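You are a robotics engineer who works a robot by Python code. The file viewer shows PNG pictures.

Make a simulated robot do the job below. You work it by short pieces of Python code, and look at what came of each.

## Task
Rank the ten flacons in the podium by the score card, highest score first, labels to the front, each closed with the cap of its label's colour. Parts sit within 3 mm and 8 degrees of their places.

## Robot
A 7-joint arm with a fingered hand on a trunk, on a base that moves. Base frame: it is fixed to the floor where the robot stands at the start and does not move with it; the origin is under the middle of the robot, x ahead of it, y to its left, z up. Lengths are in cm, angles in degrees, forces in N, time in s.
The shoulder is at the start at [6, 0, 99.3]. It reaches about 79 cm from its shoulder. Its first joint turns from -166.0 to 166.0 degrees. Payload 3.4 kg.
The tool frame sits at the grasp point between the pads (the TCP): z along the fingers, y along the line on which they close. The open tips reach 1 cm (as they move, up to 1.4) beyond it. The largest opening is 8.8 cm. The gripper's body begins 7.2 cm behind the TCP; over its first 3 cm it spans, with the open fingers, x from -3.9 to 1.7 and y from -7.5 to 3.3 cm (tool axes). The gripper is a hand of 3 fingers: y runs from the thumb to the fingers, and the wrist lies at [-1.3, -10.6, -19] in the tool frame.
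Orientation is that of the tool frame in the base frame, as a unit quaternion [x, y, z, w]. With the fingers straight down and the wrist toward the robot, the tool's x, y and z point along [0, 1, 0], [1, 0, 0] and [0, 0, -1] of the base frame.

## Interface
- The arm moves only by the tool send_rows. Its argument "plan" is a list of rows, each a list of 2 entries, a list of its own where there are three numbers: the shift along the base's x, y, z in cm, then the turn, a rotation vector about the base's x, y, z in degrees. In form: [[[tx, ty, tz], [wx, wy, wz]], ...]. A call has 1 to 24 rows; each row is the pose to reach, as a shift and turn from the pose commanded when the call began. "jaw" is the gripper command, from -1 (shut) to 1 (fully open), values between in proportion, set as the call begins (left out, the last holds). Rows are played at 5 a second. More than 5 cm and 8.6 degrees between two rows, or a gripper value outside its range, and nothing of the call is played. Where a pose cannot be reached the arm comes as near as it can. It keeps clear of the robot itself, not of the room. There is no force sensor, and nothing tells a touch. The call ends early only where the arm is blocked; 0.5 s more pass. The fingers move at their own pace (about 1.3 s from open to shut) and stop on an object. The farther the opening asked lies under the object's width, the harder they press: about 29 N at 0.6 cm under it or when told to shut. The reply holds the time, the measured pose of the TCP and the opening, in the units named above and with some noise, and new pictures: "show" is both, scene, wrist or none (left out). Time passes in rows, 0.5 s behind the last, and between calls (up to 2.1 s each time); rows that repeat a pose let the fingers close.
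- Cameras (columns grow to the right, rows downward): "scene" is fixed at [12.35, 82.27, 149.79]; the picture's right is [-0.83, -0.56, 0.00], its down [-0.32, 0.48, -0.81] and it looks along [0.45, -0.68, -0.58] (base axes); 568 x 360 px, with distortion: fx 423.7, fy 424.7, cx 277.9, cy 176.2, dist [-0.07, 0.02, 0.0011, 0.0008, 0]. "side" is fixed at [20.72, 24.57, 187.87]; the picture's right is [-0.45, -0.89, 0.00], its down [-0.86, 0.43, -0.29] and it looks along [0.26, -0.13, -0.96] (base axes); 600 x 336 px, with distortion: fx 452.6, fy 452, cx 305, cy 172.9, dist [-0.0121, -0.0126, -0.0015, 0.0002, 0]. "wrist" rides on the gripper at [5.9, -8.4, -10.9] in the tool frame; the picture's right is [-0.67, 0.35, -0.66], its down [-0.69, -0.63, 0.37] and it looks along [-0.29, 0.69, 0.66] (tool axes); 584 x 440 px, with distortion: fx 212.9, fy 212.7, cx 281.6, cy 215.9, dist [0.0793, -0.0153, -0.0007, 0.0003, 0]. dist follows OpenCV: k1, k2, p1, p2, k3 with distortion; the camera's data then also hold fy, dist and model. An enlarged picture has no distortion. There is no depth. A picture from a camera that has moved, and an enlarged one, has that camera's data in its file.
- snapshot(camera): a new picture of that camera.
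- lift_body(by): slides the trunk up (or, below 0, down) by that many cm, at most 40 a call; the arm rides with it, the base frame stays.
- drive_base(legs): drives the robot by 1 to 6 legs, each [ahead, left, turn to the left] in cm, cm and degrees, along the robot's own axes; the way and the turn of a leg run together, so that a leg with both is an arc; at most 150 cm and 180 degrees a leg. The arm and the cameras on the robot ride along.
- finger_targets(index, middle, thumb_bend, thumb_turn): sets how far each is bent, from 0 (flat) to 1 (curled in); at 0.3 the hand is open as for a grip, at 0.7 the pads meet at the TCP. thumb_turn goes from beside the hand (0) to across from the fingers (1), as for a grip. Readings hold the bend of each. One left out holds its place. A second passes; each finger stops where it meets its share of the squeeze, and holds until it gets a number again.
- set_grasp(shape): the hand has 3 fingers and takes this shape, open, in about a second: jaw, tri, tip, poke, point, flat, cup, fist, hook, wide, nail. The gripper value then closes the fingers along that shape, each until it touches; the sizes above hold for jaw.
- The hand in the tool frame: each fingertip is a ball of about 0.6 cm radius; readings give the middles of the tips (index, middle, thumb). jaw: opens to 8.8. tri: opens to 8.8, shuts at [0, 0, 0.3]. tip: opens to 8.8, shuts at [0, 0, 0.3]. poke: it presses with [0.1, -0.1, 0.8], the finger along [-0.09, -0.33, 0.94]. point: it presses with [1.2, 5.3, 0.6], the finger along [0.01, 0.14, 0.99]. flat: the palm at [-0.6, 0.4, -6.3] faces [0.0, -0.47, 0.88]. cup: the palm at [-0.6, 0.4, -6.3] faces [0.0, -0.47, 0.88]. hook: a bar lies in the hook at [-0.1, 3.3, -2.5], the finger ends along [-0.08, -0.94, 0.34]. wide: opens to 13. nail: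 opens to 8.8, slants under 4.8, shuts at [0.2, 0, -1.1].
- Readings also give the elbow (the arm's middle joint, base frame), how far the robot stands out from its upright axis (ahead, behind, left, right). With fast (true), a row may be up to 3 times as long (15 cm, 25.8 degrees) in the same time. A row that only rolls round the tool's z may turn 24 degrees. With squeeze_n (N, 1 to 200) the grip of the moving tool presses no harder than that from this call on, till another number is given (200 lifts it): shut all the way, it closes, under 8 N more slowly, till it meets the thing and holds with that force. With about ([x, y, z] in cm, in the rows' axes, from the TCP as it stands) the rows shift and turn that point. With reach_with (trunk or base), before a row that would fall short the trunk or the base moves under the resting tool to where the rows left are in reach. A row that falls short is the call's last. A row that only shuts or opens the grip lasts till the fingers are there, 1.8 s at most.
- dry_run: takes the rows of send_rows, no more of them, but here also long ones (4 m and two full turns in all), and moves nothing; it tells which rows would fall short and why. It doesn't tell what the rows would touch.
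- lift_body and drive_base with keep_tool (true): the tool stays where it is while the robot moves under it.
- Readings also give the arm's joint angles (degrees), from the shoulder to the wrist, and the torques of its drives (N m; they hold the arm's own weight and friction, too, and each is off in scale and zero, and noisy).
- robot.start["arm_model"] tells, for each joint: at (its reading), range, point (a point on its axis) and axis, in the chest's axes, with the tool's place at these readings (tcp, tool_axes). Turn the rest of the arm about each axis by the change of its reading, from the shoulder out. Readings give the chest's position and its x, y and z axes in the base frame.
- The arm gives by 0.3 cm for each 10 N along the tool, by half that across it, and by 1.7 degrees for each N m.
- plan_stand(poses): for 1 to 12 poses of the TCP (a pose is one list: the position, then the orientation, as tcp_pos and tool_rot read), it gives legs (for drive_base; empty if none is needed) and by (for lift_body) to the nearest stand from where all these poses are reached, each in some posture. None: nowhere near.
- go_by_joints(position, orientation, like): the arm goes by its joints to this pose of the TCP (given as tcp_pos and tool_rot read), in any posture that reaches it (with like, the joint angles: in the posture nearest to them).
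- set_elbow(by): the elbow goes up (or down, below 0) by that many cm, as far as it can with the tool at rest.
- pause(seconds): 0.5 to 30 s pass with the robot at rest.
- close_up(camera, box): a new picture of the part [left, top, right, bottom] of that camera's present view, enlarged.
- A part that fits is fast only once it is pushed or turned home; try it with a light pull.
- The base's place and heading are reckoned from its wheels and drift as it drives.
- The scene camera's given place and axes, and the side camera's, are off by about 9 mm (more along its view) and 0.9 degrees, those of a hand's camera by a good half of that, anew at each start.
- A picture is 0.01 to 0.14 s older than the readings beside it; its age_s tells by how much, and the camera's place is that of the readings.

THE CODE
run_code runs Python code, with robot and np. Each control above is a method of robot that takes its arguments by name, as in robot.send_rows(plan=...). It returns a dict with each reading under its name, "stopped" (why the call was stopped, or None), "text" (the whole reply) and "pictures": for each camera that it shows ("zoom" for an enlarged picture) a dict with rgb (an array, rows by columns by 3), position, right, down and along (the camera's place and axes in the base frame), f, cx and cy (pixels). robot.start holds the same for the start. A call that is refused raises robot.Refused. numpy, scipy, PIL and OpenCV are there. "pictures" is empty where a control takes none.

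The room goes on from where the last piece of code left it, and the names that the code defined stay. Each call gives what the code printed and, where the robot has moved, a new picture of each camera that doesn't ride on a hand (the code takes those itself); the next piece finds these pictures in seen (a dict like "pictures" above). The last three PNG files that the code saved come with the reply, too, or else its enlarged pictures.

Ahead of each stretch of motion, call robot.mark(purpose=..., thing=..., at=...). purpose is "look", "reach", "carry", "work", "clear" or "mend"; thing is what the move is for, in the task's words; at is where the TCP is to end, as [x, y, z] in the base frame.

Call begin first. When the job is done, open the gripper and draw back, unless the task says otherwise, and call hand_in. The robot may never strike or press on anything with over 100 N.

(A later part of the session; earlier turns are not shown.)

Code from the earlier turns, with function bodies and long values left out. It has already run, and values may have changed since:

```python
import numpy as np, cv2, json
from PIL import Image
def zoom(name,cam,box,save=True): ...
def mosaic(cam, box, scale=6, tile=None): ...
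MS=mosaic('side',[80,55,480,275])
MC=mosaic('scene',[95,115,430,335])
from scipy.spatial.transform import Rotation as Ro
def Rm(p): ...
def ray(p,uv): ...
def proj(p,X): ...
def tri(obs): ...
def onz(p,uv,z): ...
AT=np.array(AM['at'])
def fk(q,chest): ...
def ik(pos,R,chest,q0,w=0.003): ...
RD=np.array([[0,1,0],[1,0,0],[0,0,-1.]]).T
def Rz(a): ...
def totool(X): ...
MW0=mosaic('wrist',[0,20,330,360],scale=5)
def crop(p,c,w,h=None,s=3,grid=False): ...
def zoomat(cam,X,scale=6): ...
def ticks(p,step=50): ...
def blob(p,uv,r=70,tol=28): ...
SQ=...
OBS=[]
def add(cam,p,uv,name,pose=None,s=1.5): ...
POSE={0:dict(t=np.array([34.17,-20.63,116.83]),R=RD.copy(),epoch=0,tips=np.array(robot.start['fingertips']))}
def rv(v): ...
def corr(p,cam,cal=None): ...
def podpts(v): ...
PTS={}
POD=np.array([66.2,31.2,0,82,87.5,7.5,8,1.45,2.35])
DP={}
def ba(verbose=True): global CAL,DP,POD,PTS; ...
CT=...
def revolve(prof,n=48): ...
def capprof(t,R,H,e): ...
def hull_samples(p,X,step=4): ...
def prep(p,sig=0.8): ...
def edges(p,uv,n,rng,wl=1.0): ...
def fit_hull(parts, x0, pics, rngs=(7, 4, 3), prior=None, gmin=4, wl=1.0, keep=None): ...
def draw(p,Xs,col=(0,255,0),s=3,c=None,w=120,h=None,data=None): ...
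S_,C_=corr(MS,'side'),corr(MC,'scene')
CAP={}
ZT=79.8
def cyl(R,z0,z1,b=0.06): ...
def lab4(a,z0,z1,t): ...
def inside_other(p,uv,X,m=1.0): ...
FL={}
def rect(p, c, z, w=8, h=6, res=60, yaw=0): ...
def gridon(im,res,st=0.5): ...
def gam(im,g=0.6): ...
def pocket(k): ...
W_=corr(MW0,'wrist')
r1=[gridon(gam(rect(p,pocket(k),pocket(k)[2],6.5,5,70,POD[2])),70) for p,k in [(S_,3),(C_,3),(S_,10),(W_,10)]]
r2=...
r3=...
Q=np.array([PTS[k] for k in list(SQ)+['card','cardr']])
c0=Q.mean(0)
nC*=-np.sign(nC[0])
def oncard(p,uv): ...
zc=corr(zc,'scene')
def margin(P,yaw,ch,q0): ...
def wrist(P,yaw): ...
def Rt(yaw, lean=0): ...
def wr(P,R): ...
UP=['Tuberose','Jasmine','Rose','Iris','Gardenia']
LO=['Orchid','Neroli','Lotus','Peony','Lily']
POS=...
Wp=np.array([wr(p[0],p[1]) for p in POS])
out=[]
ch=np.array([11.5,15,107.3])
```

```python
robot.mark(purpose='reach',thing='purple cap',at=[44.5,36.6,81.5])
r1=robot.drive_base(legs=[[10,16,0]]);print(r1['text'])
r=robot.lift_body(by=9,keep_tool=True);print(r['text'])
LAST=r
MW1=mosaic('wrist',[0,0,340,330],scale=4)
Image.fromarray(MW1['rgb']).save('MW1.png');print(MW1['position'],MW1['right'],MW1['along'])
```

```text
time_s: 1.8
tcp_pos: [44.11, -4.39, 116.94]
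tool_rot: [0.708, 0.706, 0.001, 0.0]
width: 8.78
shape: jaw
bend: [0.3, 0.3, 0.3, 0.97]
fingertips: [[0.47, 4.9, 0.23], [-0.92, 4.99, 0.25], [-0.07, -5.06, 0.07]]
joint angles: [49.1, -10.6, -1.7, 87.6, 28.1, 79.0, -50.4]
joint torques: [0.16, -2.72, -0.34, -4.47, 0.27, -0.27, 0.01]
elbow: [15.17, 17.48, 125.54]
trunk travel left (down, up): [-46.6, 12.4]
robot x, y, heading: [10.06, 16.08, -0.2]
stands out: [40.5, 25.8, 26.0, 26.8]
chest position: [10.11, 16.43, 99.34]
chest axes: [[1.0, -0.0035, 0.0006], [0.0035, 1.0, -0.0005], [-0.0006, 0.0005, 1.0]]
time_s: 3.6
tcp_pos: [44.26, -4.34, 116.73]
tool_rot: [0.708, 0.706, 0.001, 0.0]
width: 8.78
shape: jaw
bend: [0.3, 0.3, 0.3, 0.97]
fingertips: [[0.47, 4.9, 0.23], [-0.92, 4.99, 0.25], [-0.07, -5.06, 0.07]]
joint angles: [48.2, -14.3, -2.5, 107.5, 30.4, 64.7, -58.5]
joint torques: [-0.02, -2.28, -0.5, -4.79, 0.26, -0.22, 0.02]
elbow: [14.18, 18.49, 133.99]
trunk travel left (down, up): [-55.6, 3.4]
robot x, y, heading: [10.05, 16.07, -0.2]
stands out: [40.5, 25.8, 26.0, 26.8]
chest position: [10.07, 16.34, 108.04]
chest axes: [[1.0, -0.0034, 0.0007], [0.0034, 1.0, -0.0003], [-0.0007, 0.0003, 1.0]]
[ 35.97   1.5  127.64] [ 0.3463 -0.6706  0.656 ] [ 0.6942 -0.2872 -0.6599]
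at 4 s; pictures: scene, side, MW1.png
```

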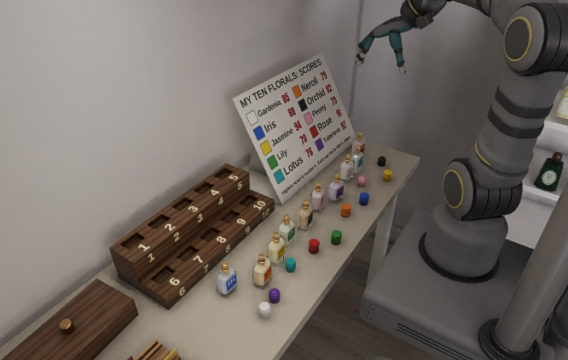

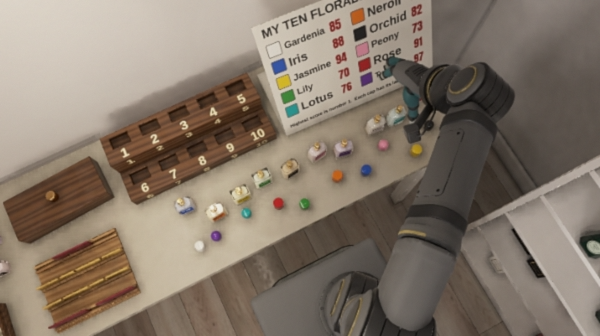

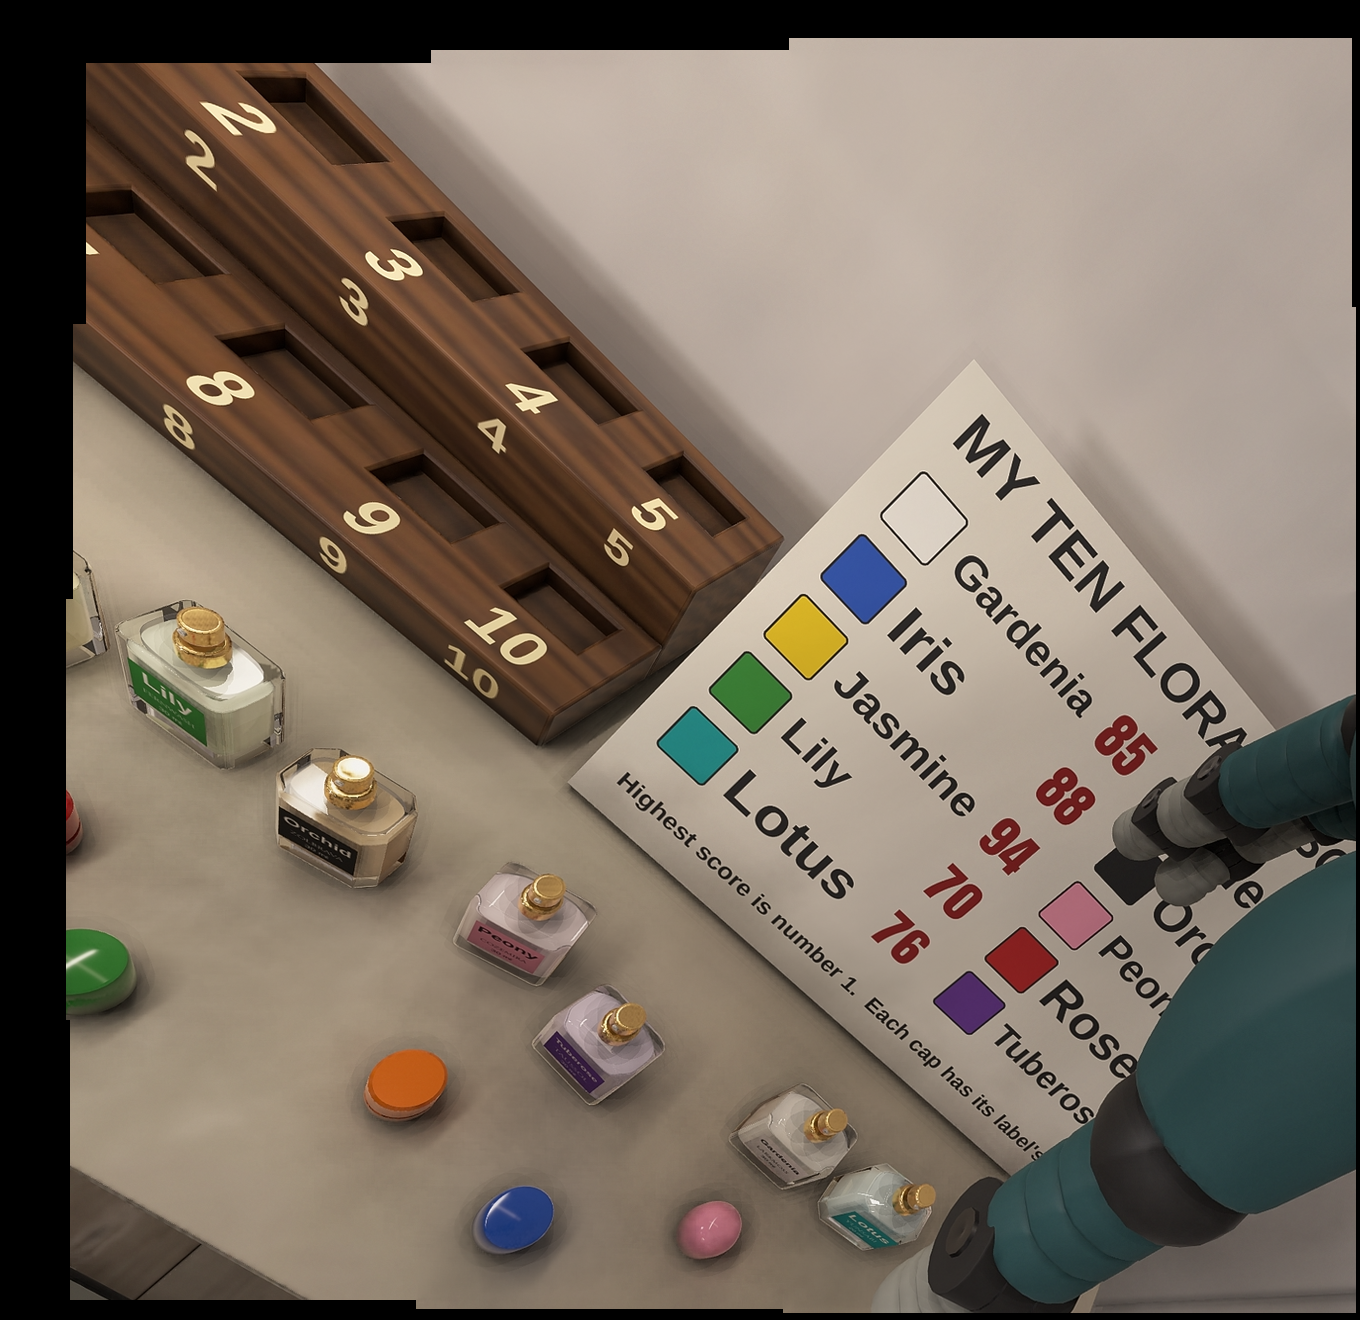

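```python
def readpose(r): return np.array(r['tcp_pos'],float),Ro.from_quat(r['tool_rot']).as_matrix()
def fkpose(r):
    p,R,_=fk(np.array(r['joint angles']),np.zeros(3));A=np.array(r['chest axes']).T
    return A@p+r['chest position'],A@R
for rr in (robot.start,r1,LAST): print(readpose(rr)[0],fkpose(rr)[0].round(2),np.degrees(Ro.from_matrix(fkpose(rr)[1]@RD.T).as_rotvec()).round(2),np.degrees(Ro.from_matrix(readpose(rr)[1]@RD.T).as_rotvec()).round(2))
print(r1['pictures'].keys())
POSE[1]=dict(t=np.array([44.24,-4.36,116.75]),R=readpose(LAST)[1],epoch=1,tips=np.array(LAST['fingertips']),sig=[.08,.08,.08,.08,.08,.08])
POSE[0]['sig']=[.08,.08,.08,.08,.08,.08]
for k,uv in {'sq_blue':(863,579),'sq_yel':(805,636),'sq_grn':(750,692),'sq_teal':(697,745),'sq_red':(1021,960),'sq_pur':(969,1002)}.items(): add('wrist',MW1,blob(MW1,uv),k,1,.7)
for k,uv in {'card':(568,783),'lfr':(553,714),'lfr0':(541,745),'ufr':(695,591),'ubr':(783,538),'Lily':(200,621),'Orchid':(353,768),'Peony':(548,886),'Tuberose':(628,1015),'Gardenia':(834,1120),'Lotus':(921,1195)}.items(): add('wrist',MW1,uv,k,1,2)
def capX(k,pos=None,R=None):
    x=CAP[k];X=revolve(capprof(CT[k],*x[3:6]))
    return (X if R is None else X@R.T)+(x[:3] if pos is None else pos)
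def capobs(p,k,rngs=(12,6,3),keep=None):
    c=CAP[k][:3]+[0,0,1.4];d=c-p['position'];d/=np.linalg.norm(d);e1=np.cross(d,[0,0,1]);e1/=np.linalg.norm(e1);e2=np.cross(d,e1)
    x,m,data=fit_hull(lambda x:[capX(k)+x[0]*e1+x[1]*e2],[0,0],[p],rngs=rngs,keep=keep)
    return proj(p,c+x[0]*e1+x[1]*e2),m,x
for k in CAP:
    c=CAP[k][:3]+[0,0,1.4]
    add('side',MS,proj(S_,c),'cap_'+k,s=.5);add('scene',MC,proj(C_,c),'cap_'+k,s=.5)
for k in ('orange','blue','pink','yellow','black'):
    uv,m,x=capobs(W_,k);print(k,uv.round(1),round(m,2),x.round(2));add('wrist',MW0,uv,'cap_'+k,0,.7)
W1=corr(MW1,'wrist')
for k in ('orange','blue','pink'):
    uv,m,x=capobs(W1,k,(20,10,5,3));print(k,uv.round(1),round(m,2),x.round(2));add('wrist',MW1,uv,'cap_'+k,1,.7)
T1=POSE[1]['t']
a=zoomat('scene',T1+[0,0,1]);HC3=crop(a,(284,178),568,356,2);Image.fromarray(HC3['rgb']).save('b.png')
```

```text
[ 34.13 -20.57 116.84] [ 34.16 -20.68 116.9 ] [-0.05 -0.04  0.  ] [0.   0.16 0.  ]
[ 44.11  -4.39 116.94] [ 44.3   -4.32 116.95] [-0.04 -0.03 -0.14] [ 0.08 -0.08 -0.16]
[ 44.26  -4.34 116.73] [ 44.28  -4.45 116.88] [ 0.01 -0.11 -0.25] [ 0.08 -0.08 -0.16]
dict_keys(['scene'])
orange [356.5 755.3] 0.38 [ 0.04 -0.  ]
blue [484.6 922.3] 0.27 [0.07 0.  ]
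pink [738.3 987.8] 0.18 [ 0.01 -0.05]
yellow [ 774.9 1179.3] 0.15 [ 0.02 -0.05]
black [ 975.9 1197.9] 0.34 [ 0.05 -0.04]
orange [ 405.7 1084.7] 0.5 [ 0.1  -0.28]
blue [ 524.2 1215.5] 0.54 [-0.1  -0.65]
pink [ 713.1 1228.3] 0.37 [-0.23 -0.14]
at 4 s; pictures: b.png
```

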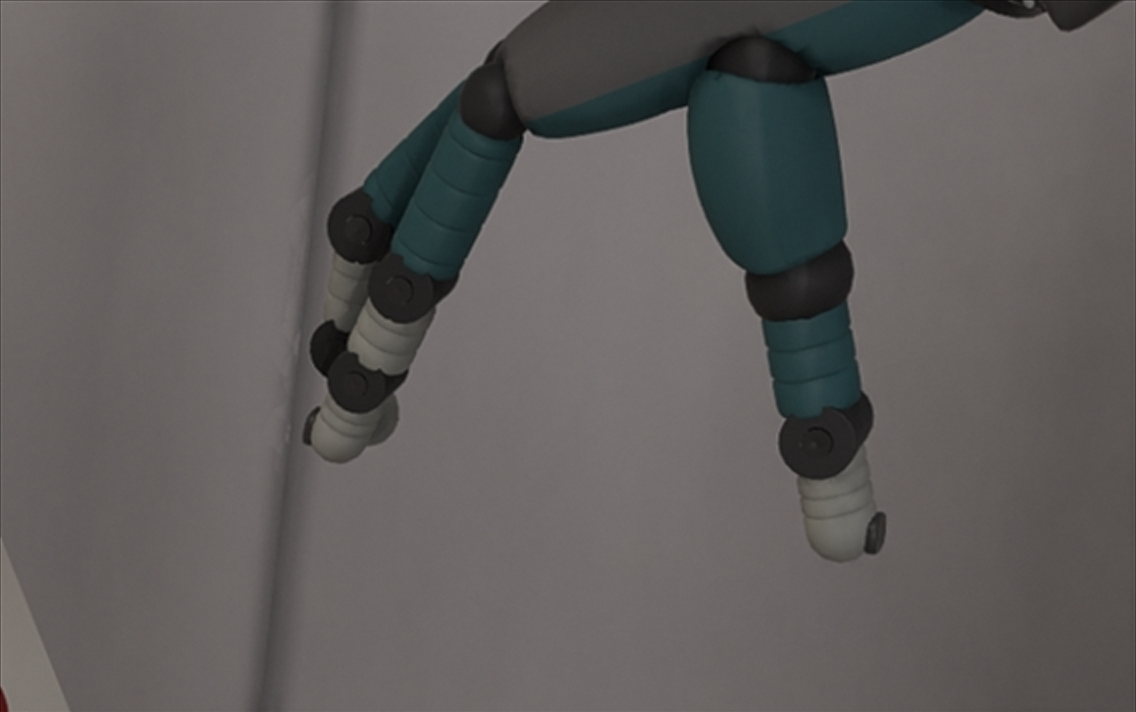

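```python
OBS[:]=[o for o in OBS if not (o['pose']==1 and o['name'] in ('cap_blue','cap_pink','cap_orange'))]
add('scene',HC3,(339,434),'T:0',1,2.5);add('scene',HC3,(371,418),'T:1',1,3);add('scene',HC3,(840,526),'T:2',1,2.5)
ba()
from scipy.spatial.transform import Slerp
CMD=dict(t=POSE[1]['t'].copy(),R=Rz(-0.17)@RD)
LOG=[]
def path(wps,blend=3.,vmax=4.2,wmax=7.5,acc=1.5,vend=0.5,v0=0.6,start=None):
    st=start or CMD
    P=[st['t']]+[np.array(w[0],float) for w in wps];Rs=[st['R']]+[w[1] for w in wps]
    pts=[P[0]];idx=[0.]
    def seg(a,b,ia,ib):
        n=max(2,int(np.linalg.norm(b-a)/0.05))
        for s in np.linspace(0,1,n)[1:]: pts.append(a+(b-a)*s);idx.append(ia+(ib-ia)*s)
    cur,ci=P[0],0.
    for i in range(1,len(P)-1):
        bl=wps[i-1][2] if len(wps[i-1])>2 else blend
        l0,l1=np.linalg.norm(P[i]-P[i-1]),np.linalg.norm(P[i+1]-P[i])
        r0=min(bl,l0*(0.5 if i>1 else 0.95));r1=min(bl,l1*(0.5 if i<len(P)-2 else 0.95))
        a=P[i]+(P[i-1]-P[i])*r0/l0;b=P[i]+(P[i+1]-P[i])*r1/l1;ia,ib=i-r0/l0,i+r1/l1
        seg(cur,a,ci,ia)
        for s in np.linspace(0,1,80)[1:]:
            pts.append((1-s)**2*a+2*s*(1-s)*P[i]+s*s*b);idx.append((1-s)**2*ia+2*s*(1-s)*i+s*s*ib)
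        cur,ci=b,ib
    seg(cur,P[-1],ci,len(P)-1)
    pts=np.array(pts);idx=np.clip(np.array(idx),0,len(P)-1)
    rots=Slerp(np.arange(len(P)),Ro.from_matrix(np.array(Rs)))(idx)
    ds=np.linalg.norm(np.diff(pts,axis=0),axis=1);dth=np.degrees((rots[1:]*rots[:-1].inv()).magnitude())
    d=np.maximum(np.maximum(ds,dth*vmax/wmax),1e-7);s=np.r_[0,np.cumsum(d)];sm=(s[1:]+s[:-1])/2
    v=np.minimum(vmax,np.minimum(np.sqrt(v0**2+2*acc*sm),np.sqrt(vend**2+2*acc*(s[-1]-sm))))
    tt=np.r_[0,np.cumsum(d/v)];n=max(1,int(np.ceil(tt[-1]-0.05)))
    ts=np.linspace(0,tt[-1],n+1)[1:]
    X=np.stack([np.interp(ts,tt,pts[:,k]) for k in range(3)],1);I=np.interp(ts,tt,idx)
    RR=Slerp(np.arange(len(P)),Ro.from_matrix(np.array(Rs)))(np.clip(I,0,len(P)-1)).as_matrix()
    return list(zip(X,RR))
def rows_of(ps): return [[[round(float(v),3) for v in p-CMD['t']],[round(float(v),3) for v in np.degrees(Ro.from_matrix(R@CMD['R'].T).as_rotvec())]] for p,R in ps]
def jawof(w): return float(np.clip(2*w/8.78-1,-1,1))
def run(ps,quiet=False,**kw):
    global LAST
    assert len(ps)<=24,len(ps)
    r=robot.send_rows(plan=rows_of(ps),**kw);LAST=r
    CMD['t'],CMD['R']=ps[-1][0].copy(),ps[-1][1].copy()
    t,R=readpose(r);tf,Rf=fkpose(r)
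    LOG.append(dict(cmd=CMD['t'].copy(),R=CMD['R'].copy(),t=t,Rr=R,tf=tf,Rf=Rf,r={k:v for k,v in r.items() if k!='pictures'}))
    known={'stopped','text','time_s','tcp_pos','tool_rot','width','shape','bend','fingertips','joint angles','joint torques','elbow','trunk travel left (down, up)','robot x, y, heading','stands out','chest position','chest axes','pictures'}
    if r['stopped'] or set(r)-known: print('!!!',r['text'])
    if not quiet: print(len(ps),'rows; cmd',CMD['t'].round(2),'read-cmd',(t-CMD['t']).round(2),'fk-cmd',(tf-CMD['t']).round(2),'rot',np.degrees(Ro.from_matrix(Rf@CMD['R'].T).as_rotvec()).round(2),'w',r['width'],'tips',r['fingertips'],'\n   q',r['joint angles'],'tau',r['joint torques'],'chest z',r['chest position'][2])
    return r
def handballs(w):
    s=(8.78-w)/2;B=[]
    ch=[[((.76,2.6,-6.85),.95,0),((.9,4.0,-3.15),.8,.52),((.7,4.6,-1.2),.7,.8),((.47,4.9,.4),.65,1)],
        [((-1,3.0,-7.3),.95,0),((-.94,5.5,-3.35),.8,.52),((-.9,5.55,-1.3),.7,.8),((-.92,5.0,.4),.65,1)],
        [((1.,-2.5,-8.4),1.2,0),((.6,-3.2,-6.2),1.45,.25),((.3,-3.9,-4.3),1.05,.48),((.2,-4.7,-1.5),.85,.8),((-.07,-5.06,.3),.7,1)]]
    for ci,c in enumerate(ch):
        pts=[np.array(p)+[0,(s if ci==2 else -s)*f,0] for p,r,f in c]
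        for i in range(len(c)-1):
            for u in (0,.33,.66,1): B.append((*(pts[i]*(1-u)+pts[i+1]*u),c[i][1]*(1-u)+c[i+1][1]*u))
    for y,z in ((2,-8),(0,-9),(-2,-10)): B+=[(-1.2,y,z,1.6),(0.3,y,z,1.5)]
    for a in np.linspace(0,2*np.pi,12,endpoint=False):
        for u in (0.7,3,6): B.append((*(np.array([-1.3,-4.6,-11])+u*np.array([0,-.6,-.8])+3.2*(np.cos(a)*np.array([1,0,0])+np.sin(a)*np.array([0,-.8,.6]))),0.8))
    B+=[(-1.3,-10.6,-19,5.8),(6.2,-9,-11.8,2.6)]
    return np.array(B)
def sdbox(X,c,h,yaw=0):
    q=np.abs((X-c)@Rz(yaw))-h;return np.linalg.norm(np.maximum(q,0),axis=-1)+np.minimum(q.max(-1),0)
def sdcyl(X,c,R,z0,z1):
    a=np.linalg.norm(X[...,:2]-c[:2],axis=-1)-R;b=np.maximum(z0-X[...,2],X[...,2]-z1)
    return np.hypot(np.maximum(a,0),np.maximum(b,0))+np.minimum(np.maximum(a,b),0)
ST={n:dict(p=np.r_[FL[n][:2],ZT],yaw=FL[n][2],cap=False) for n in FL};ONT=set(CAP)
def world(X,skip=()):
    D={'table':sdbox(X,[59,30,ZT-1.2],[21.8,63.3,1.2]),'wall':81-X[...,0],
       'podlow':sdbox(X,[POD[0]-1.35,POD[1],(POD[3]+ZT)/2],[3.9,19.05,(POD[3]-ZT)/2],POD[2]),'podup':sdbox(X,[POD[0]+6.6,POD[1],(POD[4]+ZT)/2],[3.9,19.05,(POD[4]-ZT)/2],POD[2])}
    a,b=PTS['card'],PTS['cardr'];e1=(b-a)/np.linalg.norm(b-a);e2=np.cross(e1,nC);e2*=np.sign(e2[2])
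    D['card']=sdbox((X-a)@np.array([e1,e2,nC]).T,[21,15.1,-.2],[21.1,15.3,.25])
    for n,s in ST.items():
        if n in skip: continue
        D[n]=np.minimum(sdbox(X,s['p']+[0,0,2.7],[1.36,2.1,2.7],s['yaw']),sdcyl(X,s['p'],1.25 if s['cap'] else .78,s['p'][2]+5,s['p'][2]+(8.4 if s['cap'] else 7.9)))
    for k in ONT:
        if k not in skip: D[k]=sdcyl(X,CAP[k],1.25,ZT,ZT+2.85)
    return {k:v for k,v in D.items() if k not in skip}
def clear(ps,w,skip=(),held=None,n=4,start=None):
    st=start or CMD;B=handballs(w)
    if held is not None: B=np.vstack([B,held])
    Xs=[];pp=[(st['t'],st['R'])]+list(ps)
    for (a,Ra),(b,Rb) in zip(pp[:-1],pp[1:]):
        for u in (.25,.5,.75,1): Xs.append((a+B[:,:3]@Ra.T)*(1-u)+(b+B[:,:3]@Rb.T)*u)
    D=world(np.array(Xs),skip);o=sorted([(round(float((v-B[:,3]).min()),2),k,int((v-B[:,3]).min(1).argmin()//4),int((v-B[:,3]).min(0).argmin())) for k,v in D.items()])
    return o[:n]
def dry(ps):
    r=robot.dry_run(plan=rows_of(ps));return r['text'].split('\n')[0] if 'every row' in r['text'] else r['text']
c=CAP['purple'][:3]
for yw in (25,35,45):
    ps=path([((46,22,104),Rt(yw),12),((c[0],c[1],93),Rt(yw),5),((c[0],c[1],ZT+1.55),Rt(yw))])
    print(yw,len(ps),dry(ps),clear(ps,4.4,['purple']))
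```

```text
side [-0.27  0.18  0.48 -0.21 -0.17  0.11]
scene [-0.47 -0.36 -0.99  0.18 -0.15 -0.19]
wrist [ 0.6   0.16  0.16  0.03  0.24 -0.12]
drive [ 0.2   0.   -0.02]
pod [65.93 32.06  0.27 83.15 88.51  7.44  7.9   1.46  2.3 ] +- [0.19 0.17 0.19 0.18 0.17 0.03 0.04 0.01 0.01] cost 107.3 223
  big wrist p9_0 0 [-2.8 -4.4]
  big wrist p10_2 0 [5.3 5.1]
25 17 every row is in reach [(0.29, 'Neroli', 14, 23), (0.5, 'table', 16, 11), (1.75, 'white', 16, 6), (3.08, 'Iris', 16, 15)]
35 17 every row is in reach [(0.5, 'table', 16, 11), (0.79, 'Neroli', 14, 23), (1.25, 'white', 16, 6), (3.3, 'Iris', 16, 15)]
45 17 every row is in reach [(0.5, 'table', 16, 11), (0.76, 'white', 16, 7), (1.31, 'Neroli', 14, 23), (3.69, 'Iris', 16, 15)]
at 4 s; pictures: scene, side
```

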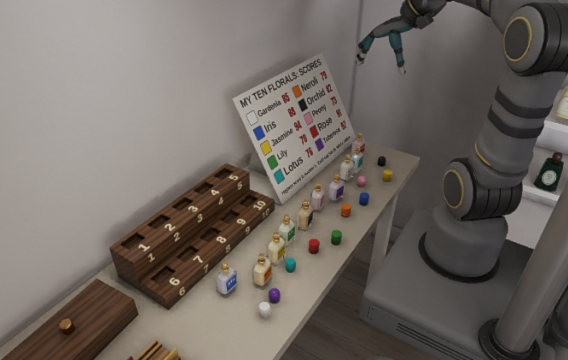

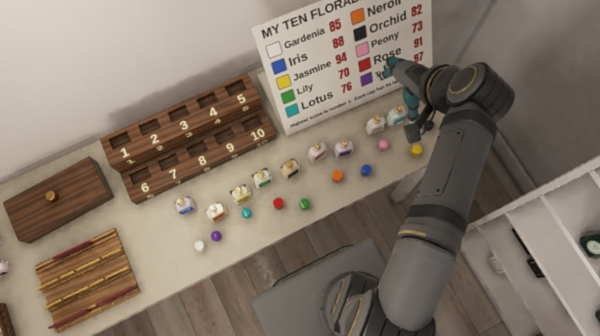

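```python
c=CAP['purple'][:3]+[0.2,0.08,0]
robot.mark(purpose='reach',thing='purple cap',at=[float(c[0]),float(c[1]),ZT+1.55])
ps=path([((46,22,104),Rt(42),12),((c[0],c[1],93),Rt(42),5),((c[0],c[1],ZT+5.5),Rt(42))])
print(clear(ps,4.4))
r=run(ps,jaw=jawof(4.4))
MW2=mosaic('wrist',[0,0,400,400],scale=3.5);Image.fromarray(MW2['rgb']).save('MW.png');print(MW2['position'])
T=CMD['t']
HC4=crop(zoomat('scene',T+[0,0,0]),(284,178),400,356,2);HS4=crop(zoomat('side',T+[0,0,-1]),(300,166),400,356,2)
Image.fromarray(np.hstack([HC4['rgb'],HS4['rgb']])).save('b.png')
```

```text
[(1.17, 'Neroli', 15, 23), (2.05, 'purple', 15, 39), (2.31, 'white', 15, 11), (4.1, 'Iris', 15, 19)]
!!! time_s: 8.2
tcp_pos: [44.71, 36.59, 85.58]
tool_rot: [0.408, 0.913, 0.003, 0.0]
width: 4.42
shape: jaw
bend: [0.5, 0.5, 0.5, 1.0]
fingertips: [[0.53, 2.79, 0.39], [-0.86, 2.84, 0.27], [-0.03, -2.95, 0.28]]
joint angles: [-19.6, 16.3, 10.0, 143.2, 159.8, 16.6, -172.6]
joint torques: [0.39, -4.45, 0.43, -2.73, -0.03, 0.22, 0.04]
elbow: [25.88, 20.5, 132.39]
joints allow a turn about the tool's z of: [0.0, 0.0]
trunk travel left (down, up): [-55.6, 3.4]
robot x, y, heading: [10.05, 16.07, -0.2]
stands out: [39.7, 25.8, 26.0, 26.1]
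chest position: [10.09, 16.46, 108.26]
chest axes: [[1.0, -0.0034, 0.0004], [0.0034, 1.0, -0.0008], [-0.0004, 0.0008, 1.0]]
16 rows; cmd [44.72 36.7  85.3 ] read-cmd [-0.01 -0.11  0.28] fk-cmd [ 0.02 -0.05  0.3 ] rot [ 0.25 -0.14  0.01] w 4.42 tips [[0.53, 2.79, 0.39], [-0.86, 2.84, 0.27], [-0.03, -2.95, 0.28]] 
   q [-19.6, 16.3, 10.0, 143.2, 159.8, 16.6, -172.6] tau [0.39, -4.45, 0.43, -2.73, -0.03, 0.22, 0.04] chest z 108.26
[34.46 35.4  96.52]
at 8 s; pictures: scene, side, MW.png, b.png
```

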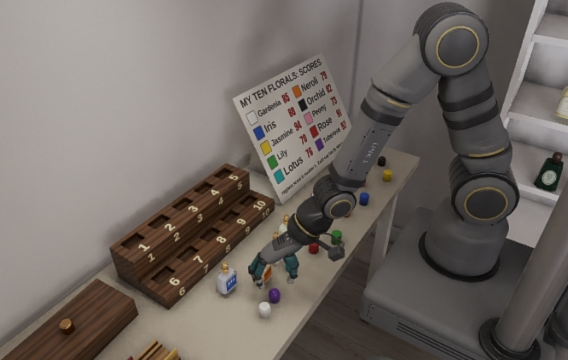

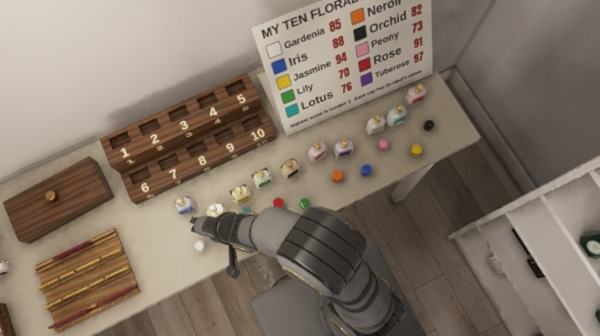

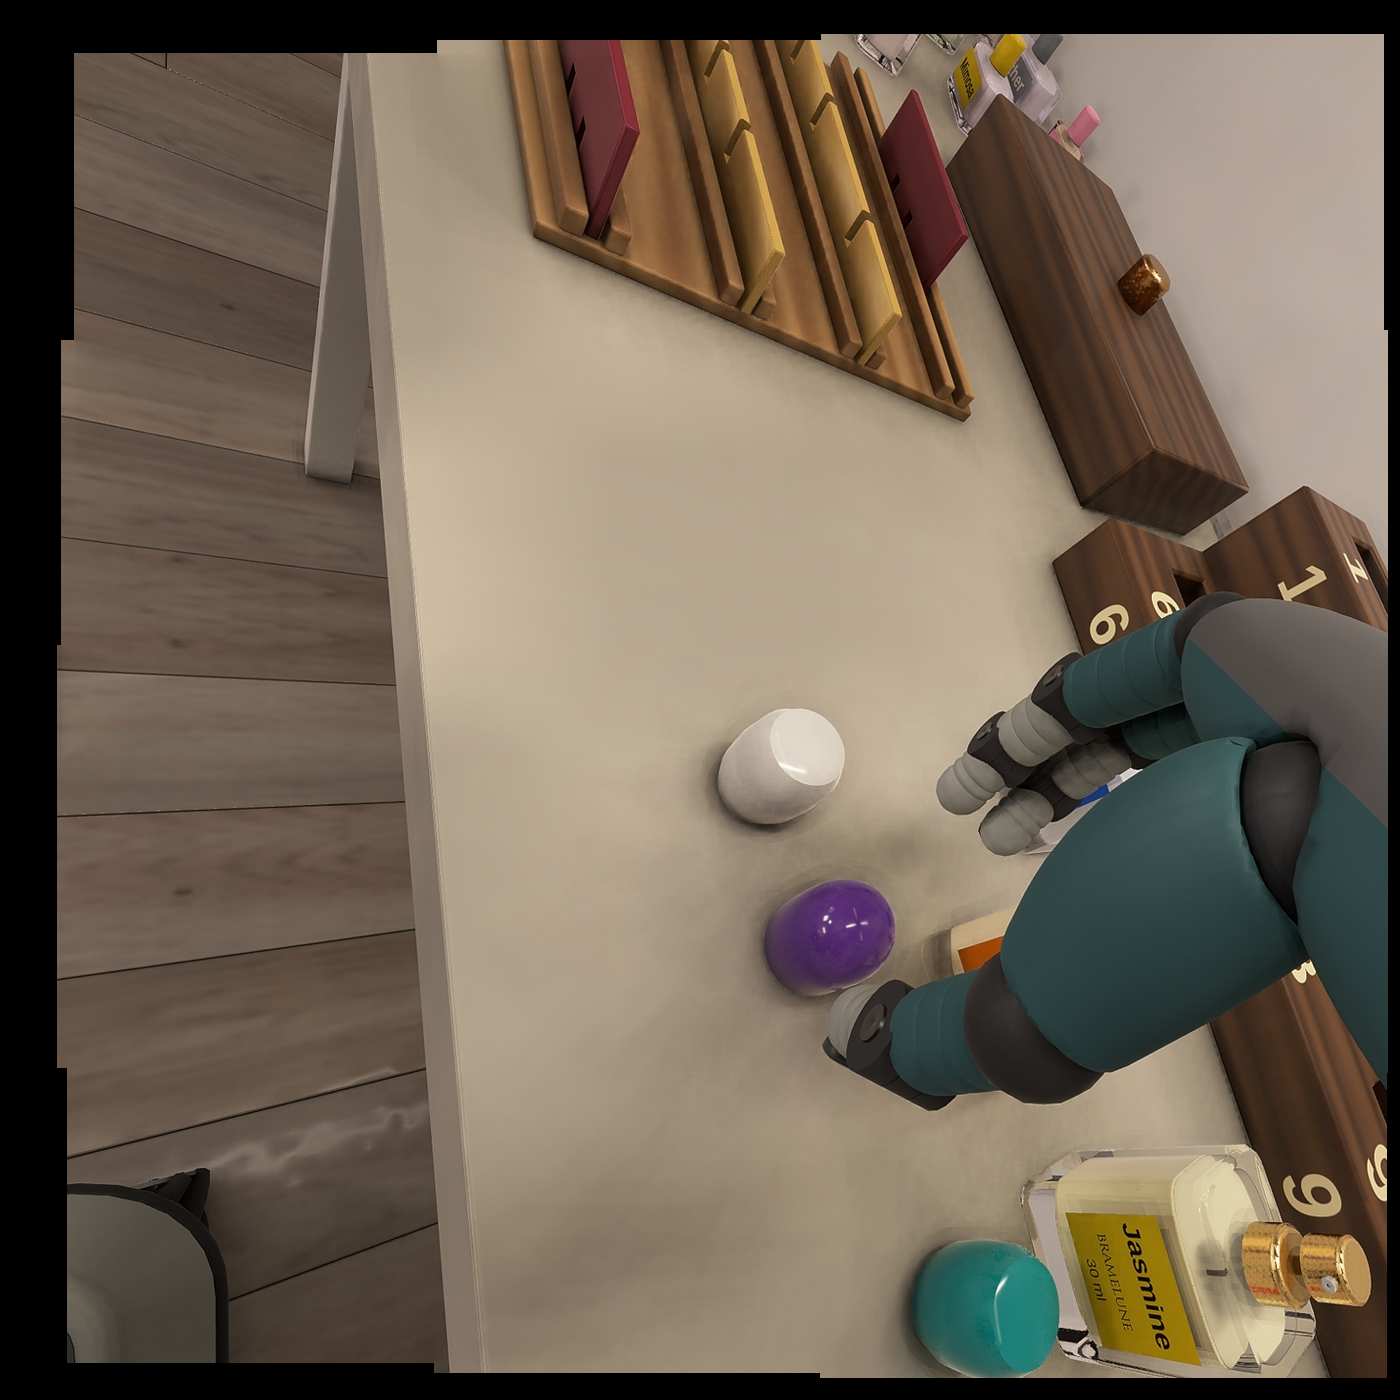

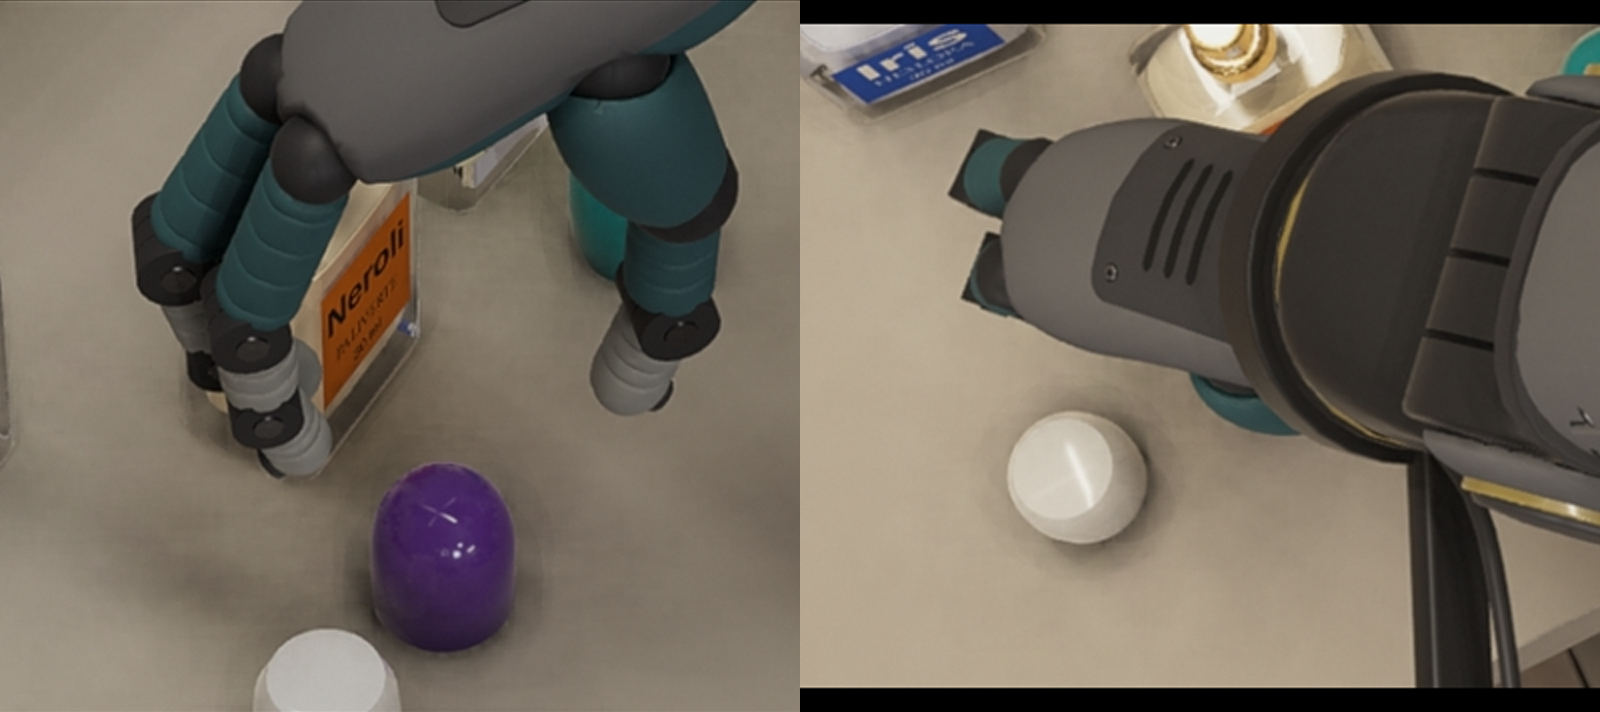

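```python
def addpose(i,r=None,sig=.06):
    r=r or LAST
    t,R=readpose(r);tf,Rf=fkpose(r)
    POSE[i]=dict(t=(t+tf)/2,R=Ro.from_matrix([R,Rf]).mean().as_matrix(),epoch=1,tips=np.array(r['fingertips']),sig=[sig]*3+[.08]*3)
addpose(2,sig=.08)
POSE[1]['t']=np.array([44.27,-4.39,116.8])
def refit():
    global S_,C_,ZT
    S0,C0=S_,C_
    S_,C_=corr(MS,'side'),corr(MC,'scene')
    mv=lambda X:tri([(S_,proj(S0,X)),(C_,proj(C0,X))])[0]
    for k in CAP: CAP[k][:3]=mv(CAP[k][:3]+[0,0,1.4])-[0,0,1.4]
    dz=[]
    for n in FL:
        X=np.r_[FL[n][:2],ZT+6];e=Rz(FL[n][2])@[0,1,0];Y=mv(X);d=mv(X+e)-Y
        FL[n][:2]=Y[:2];FL[n][2]=np.degrees(np.arctan2(-d[0],d[1]));dz.append(Y[2]-X[2])
    ZT+=np.mean(dz)
    for n in FL: ST[n].update(p=np.r_[FL[n][:2],ZT],yaw=FL[n][2])
    print('ZT',round(ZT,2),np.round([CAP[k][2] for k in CAP],2))
refit()
for k,uv in {'Jasmine':(1352,1268),'lfl0':(1053,566),'lfl':(1112,519),'lbl':(1202,550),'ufl':(1306,486)}.items(): add('wrist',MW2,uv,k,2,2)
add('wrist',MW2,(963,788),'T:0',2,2);add('wrist',MW2,(1006,829),'T:1',2,2)
add('scene',HC4,(297,443),'T:0',2,3);add('scene',HC4,(626,378),'T:2',2,3);add('side',HS4,(311,273),'H:s1',2,2)
for k,uv in {'purple':(830,937),'white':(781,766),'teal':(987,1308)}.items(): add('wrist',MW2,uv,'cap_'+k,2,4)
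ba();refit()
def wcorr(p,i):
    q=corr(p,'wrist');P=POSE[i];dR=rv(DP[i][3:]);q['position']=dR@(q['position']-P['t'])+P['t']+DP[i][:3]
    for k in ('right','down','along'): q[k]=dR@q[k]
    return q
OBS[:]=[o for o in OBS if not (o['pose']==2 and o['name'].startswith('cap_'))]
W2=wcorr(MW2,2);W1=wcorr(MW1,1)
for k in ('purple','white','teal'):
    uv,m,x=capobs(W2,k,(8,5,3));print(k,uv.round(1),round(m,2),x.round(2));add('wrist',MW2,uv,'cap_'+k,2,1.)
for k in ('orange','blue','pink'):
    uv,m,x=capobs(W1,k,(6,4,3));print(k,uv.round(1),round(m,2),x.round(2));add('wrist',MW1,uv,'cap_'+k,1,.7)
ba();refit()
print({i:DP[i].round(2) for i in DP},POSE[2]['t'],CAP['purple'])
c=CAP['purple'][:3]
print(dry(path([((c[0],c[1],ZT+1.3),Rt(42))])))
```

```text
ZT 79.76 [79.78 79.71 79.69 79.75 79.79 79.76 79.79 79.75 79.81 79.76]
side [-0.34  0.18  0.64 -0.11 -0.2   0.32]
scene [-0.72 -0.51 -0.76  0.22 -0.07  0.01]
wrist [0.55 0.12 0.12 0.05 0.35 0.04]
drive [ 0.28  0.13 -0.07]
pod [66.1  31.99  0.06 83.45 88.81  7.42  7.86  1.45  2.29] +- [0.1  0.09 0.15 0.1  0.1  0.02 0.03 0.01 0.01] cost 122.5 236
  big wrist p10_2 0 [5.2 5. ]
ZT 80.01 [80.04 79.97 79.95 80.   80.03 80.   80.02 79.99 80.04 79.99]
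purple [838.6 932.4] 0.36 [-0.02 -0.02]
white [782.9 765.4] 0.54 [ 0.   -0.01]
teal [ 985.2 1306. ] 0.48 [-0.02 -0.01]
orange [ 405.6 1084.8] 0.47 [ 0.04 -0.06]
blue [ 512.9 1219.7] 0.59 [ 0.   -0.08]
pink [ 713.1 1228.2] 0.36 [-0.04 -0.04]
side [-0.36  0.16  0.64 -0.12 -0.19  0.3 ]
scene [-0.7  -0.54 -0.74  0.22 -0.08  0.  ]
wrist [0.55 0.11 0.08 0.02 0.35 0.04]
drive [ 0.29  0.1  -0.04]
pod [66.09 31.99  0.07 83.46 88.82  7.42  7.86  1.45  2.29] +- [0.1  0.09 0.15 0.1  0.1  0.02 0.03 0.01 0.01] cost 122.9 239
  big wrist p9_0 0 [-2.7 -4.2]
  big wrist p10_2 0 [5.2 4.9]
  big scene T:1 1 [-4.4 -6.2]
ZT 80.02 [80.06 79.99 79.97 80.02 80.05 80.02 80.04 80.   80.05 80.  ]
{0: array([ 0.  ,  0.  , -0.01,  0.  ,  0.01, -0.  ]), 1: array([ 0.04, -0.  ,  0.06, -0.01, -0.06, -0.03]), 2: array([-0.07, -0.02, -0.06, -0.01,  0.03,  0.01])} [44.72512383 36.62108079 85.59192915] [44.93800503 36.66889986 79.98640828  1.20636714  2.82871209  1.27387602]
every row is in reach
at 8 s; pictures: scene, side
```

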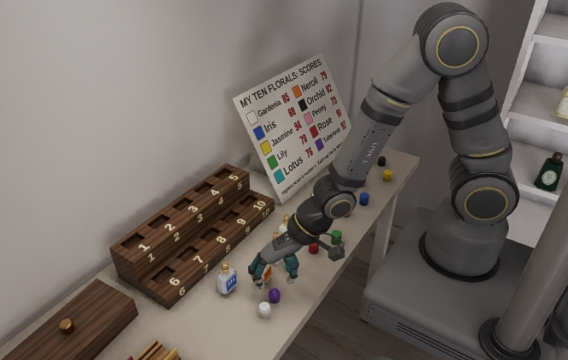

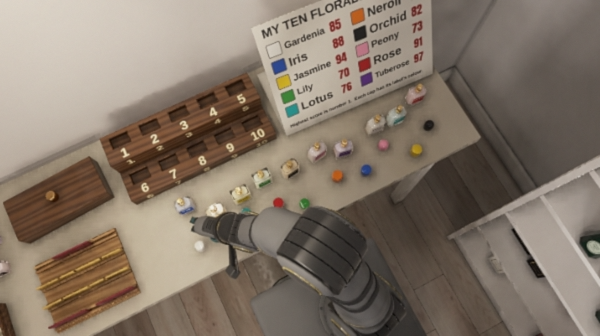

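```python
CMD['t']=np.array([44.68,36.62,85.5])
def tcp_for(obj,R,off): return np.asarray(obj,float)-R@np.asarray(off,float)
def hold(**kw): return run([(CMD['t'].copy(),CMD['R'].copy())],**kw)
R=Rt(42);c=CAP['purple'][:3]
g=tcp_for([c[0],c[1],ZT],R,[-0.15,0.03,1.47])
robot.mark(purpose='reach',thing='purple cap',at=g.round(2).tolist())
ps=path([(g+[0,0,2.4],R,1.),(g,R)],vmax=2,acc=0.8,vend=.3)
print(clear(ps,4.4,['purple']))
r=run(ps)
if not r['stopped']:
    r=hold(jaw=-1,squeeze_n=18)
def wzoom(X=None,scale=4.5):
    # enlarged hand camera picture around a tool-frame point
    X=np.array([0,0,1.] if X is None else X,float)
    A=np.array([[-0.67,0.35,-0.66],[-0.69,-0.63,0.37],[-0.29,0.69,0.66]]);c=A@(X-[5.9,-8.4,-10.9])
    u,v=281.6+212.9*c[0]/c[2],215.9+212.7*c[1]/c[2];tw,th=584/scale,440/scale
    u=np.clip(u,tw/2,584-tw/2);v=np.clip(v,th/2,440-th/2)
    return robot.close_up(camera='wrist',box=[float(u-tw/2),float(v-th/2),float(u+tw/2),float(v+th/2)])['pictures']['zoom']
w=wzoom([0,0,0.5]);s=zoomat('scene',CMD['t'])
def side_by_side(ims,name='v.png'):
    h=max(i.shape[0] for i in ims)
    Image.fromarray(np.hstack([np.pad(i,((0,h-i.shape[0]),(0,0),(0,0))) for i in ims])).save(name)
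side_by_side([w['rgb'],crop(s,(284,178),280,220,2)['rgb']])
```

```text
[(0.42, 'table', 3, 11), (0.73, 'white', 3, 6), (1.21, 'Neroli', 0, 23), (3.65, 'Iris', 2, 15)]
!!! time_s: 9.6
tcp_pos: [44.83, 36.76, 81.54]
tool_rot: [0.407, 0.914, 0.003, 0.0]
width: 4.42
shape: jaw
bend: [0.5, 0.5, 0.5, 1.0]
fingertips: [[0.53, 2.79, 0.39], [-0.86, 2.84, 0.27], [-0.03, -2.95, 0.28]]
joint angles: [-34.0, 26.9, -4.2, 140.7, 159.4, 25.8, -169.6]
joint torques: [-0.15, -4.51, -0.75, -1.84, 0.08, 0.35, -0.05]
elbow: [28.47, 24.24, 130.22]
joints allow a turn about the tool's z of: [0.0, -220.0]
trunk travel left (down, up): [-55.6, 3.4]
robot x, y, heading: [10.05, 16.07, -0.2]
stands out: [39.9, 25.8, 26.0, 26.1]
chest position: [10.1, 16.47, 108.24]
chest axes: [[1.0, -0.0034, 0.0004], [0.0034, 1.0, -0.0008], [-0.0004, 0.0008, 1.0]]
4 rows; cmd [44.82 36.76 81.49] read-cmd [ 0.01 -0.    0.05] fk-cmd [ 0.06 -0.01 -0.05] rot [ 0.27 -0.1  -0.04] w 4.42 tips [[0.53, 2.79, 0.39], [-0.86, 2.84, 0.27], [-0.03, -2.95, 0.28]] 
   q [-34.0, 26.9, -4.2, 140.7, 159.4, 25.8, -169.6] tau [-0.15, -4.51, -0.75, -1.84, 0.08, 0.35, -0.05] chest z 108.24
!!! time_s: 11.3
tcp_pos: [44.81, 36.74, 81.55]
tool_rot: [0.407, 0.914, 0.003, 0.0]
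width: 1.38
shape: jaw
bend: [0.65, 0.65, 0.61, 1.0]
fingertips: [[0.5, 1.09, 0.39], [-0.91, 1.26, 0.43], [0.0, -1.72, 0.13]]
joint angles: [-34.0, 26.8, -4.2, 140.7, 159.4, 25.7, -169.6]
joint torques: [0.46, -4.47, -0.38, -2.29, -0.05, 0.25, 0.04]
elbow: [28.47, 24.24, 130.22]
joints allow a turn about the tool's z of: [0.0, -220.0]
trunk travel left (down, up): [-55.6, 3.4]
robot x, y, heading: [10.05, 16.07, -0.2]
stands out: [39.1, 25.8, 26.0, 26.1]
chest position: [10.09, 16.47, 108.24]
chest axes: [[1.0, -0.0034, 0.0004], [0.0034, 1.0, -0.0008], [-0.0004, 0.0008, 1.0]]
1 rows; cmd [44.82 36.76 81.49] read-cmd [-0.01 -0.02  0.06] fk-cmd [ 0.07 -0.01 -0.01] rot [ 0.24 -0.12 -0.05] w 1.38 tips [[0.5, 1.09, 0.39], [-0.91, 1.26, 0.43], [0.0, -1.72, 0.13]] 
   q [-34.0, 26.8, -4.2, 140.7, 159.4, 25.7, -169.6] tau [0.46, -4.47, -0.38, -2.29, -0.05, 0.25, 0.04] chest z 108.24
at 11 s; pictures: scene, side, v.png
```

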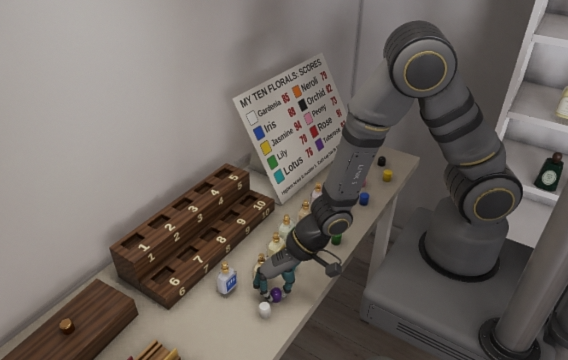

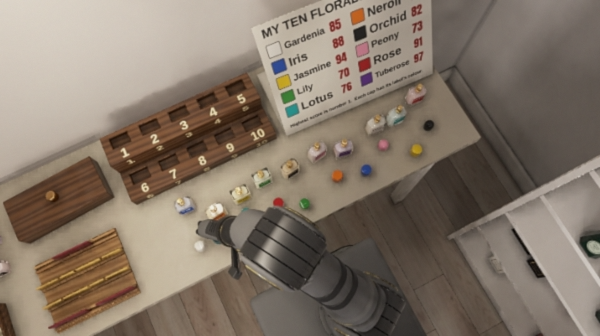

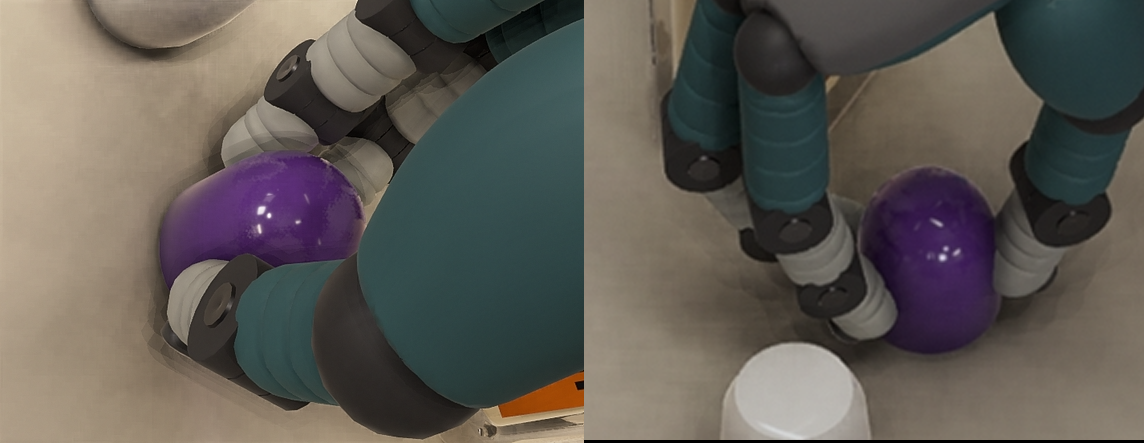

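```python
r=robot.pause(seconds=0.5);LAST=r;print(r['width'],r['fingertips'],r['bend'],r['tcp_pos'])
w=wzoom([0,0,0.5]);s=zoomat('scene',CMD['t'])
sc=corr(s,'scene');wc=corr(w,'wrist')
side_by_side([w['rgb'],crop(s,(284,178),200,150,3)['rgb'],draw(sc,[capX('purple')],s=3,w=150)])
```

```text
1.18 [[0.62, 0.9, 0.38], [-1.0, 1.08, 0.33], [0.0, -1.72, 0.13]] [0.66, 0.65, 0.61, 1.0] [44.83, 36.74, 81.56]
at 12 s; pictures: scene, side, v.png
```

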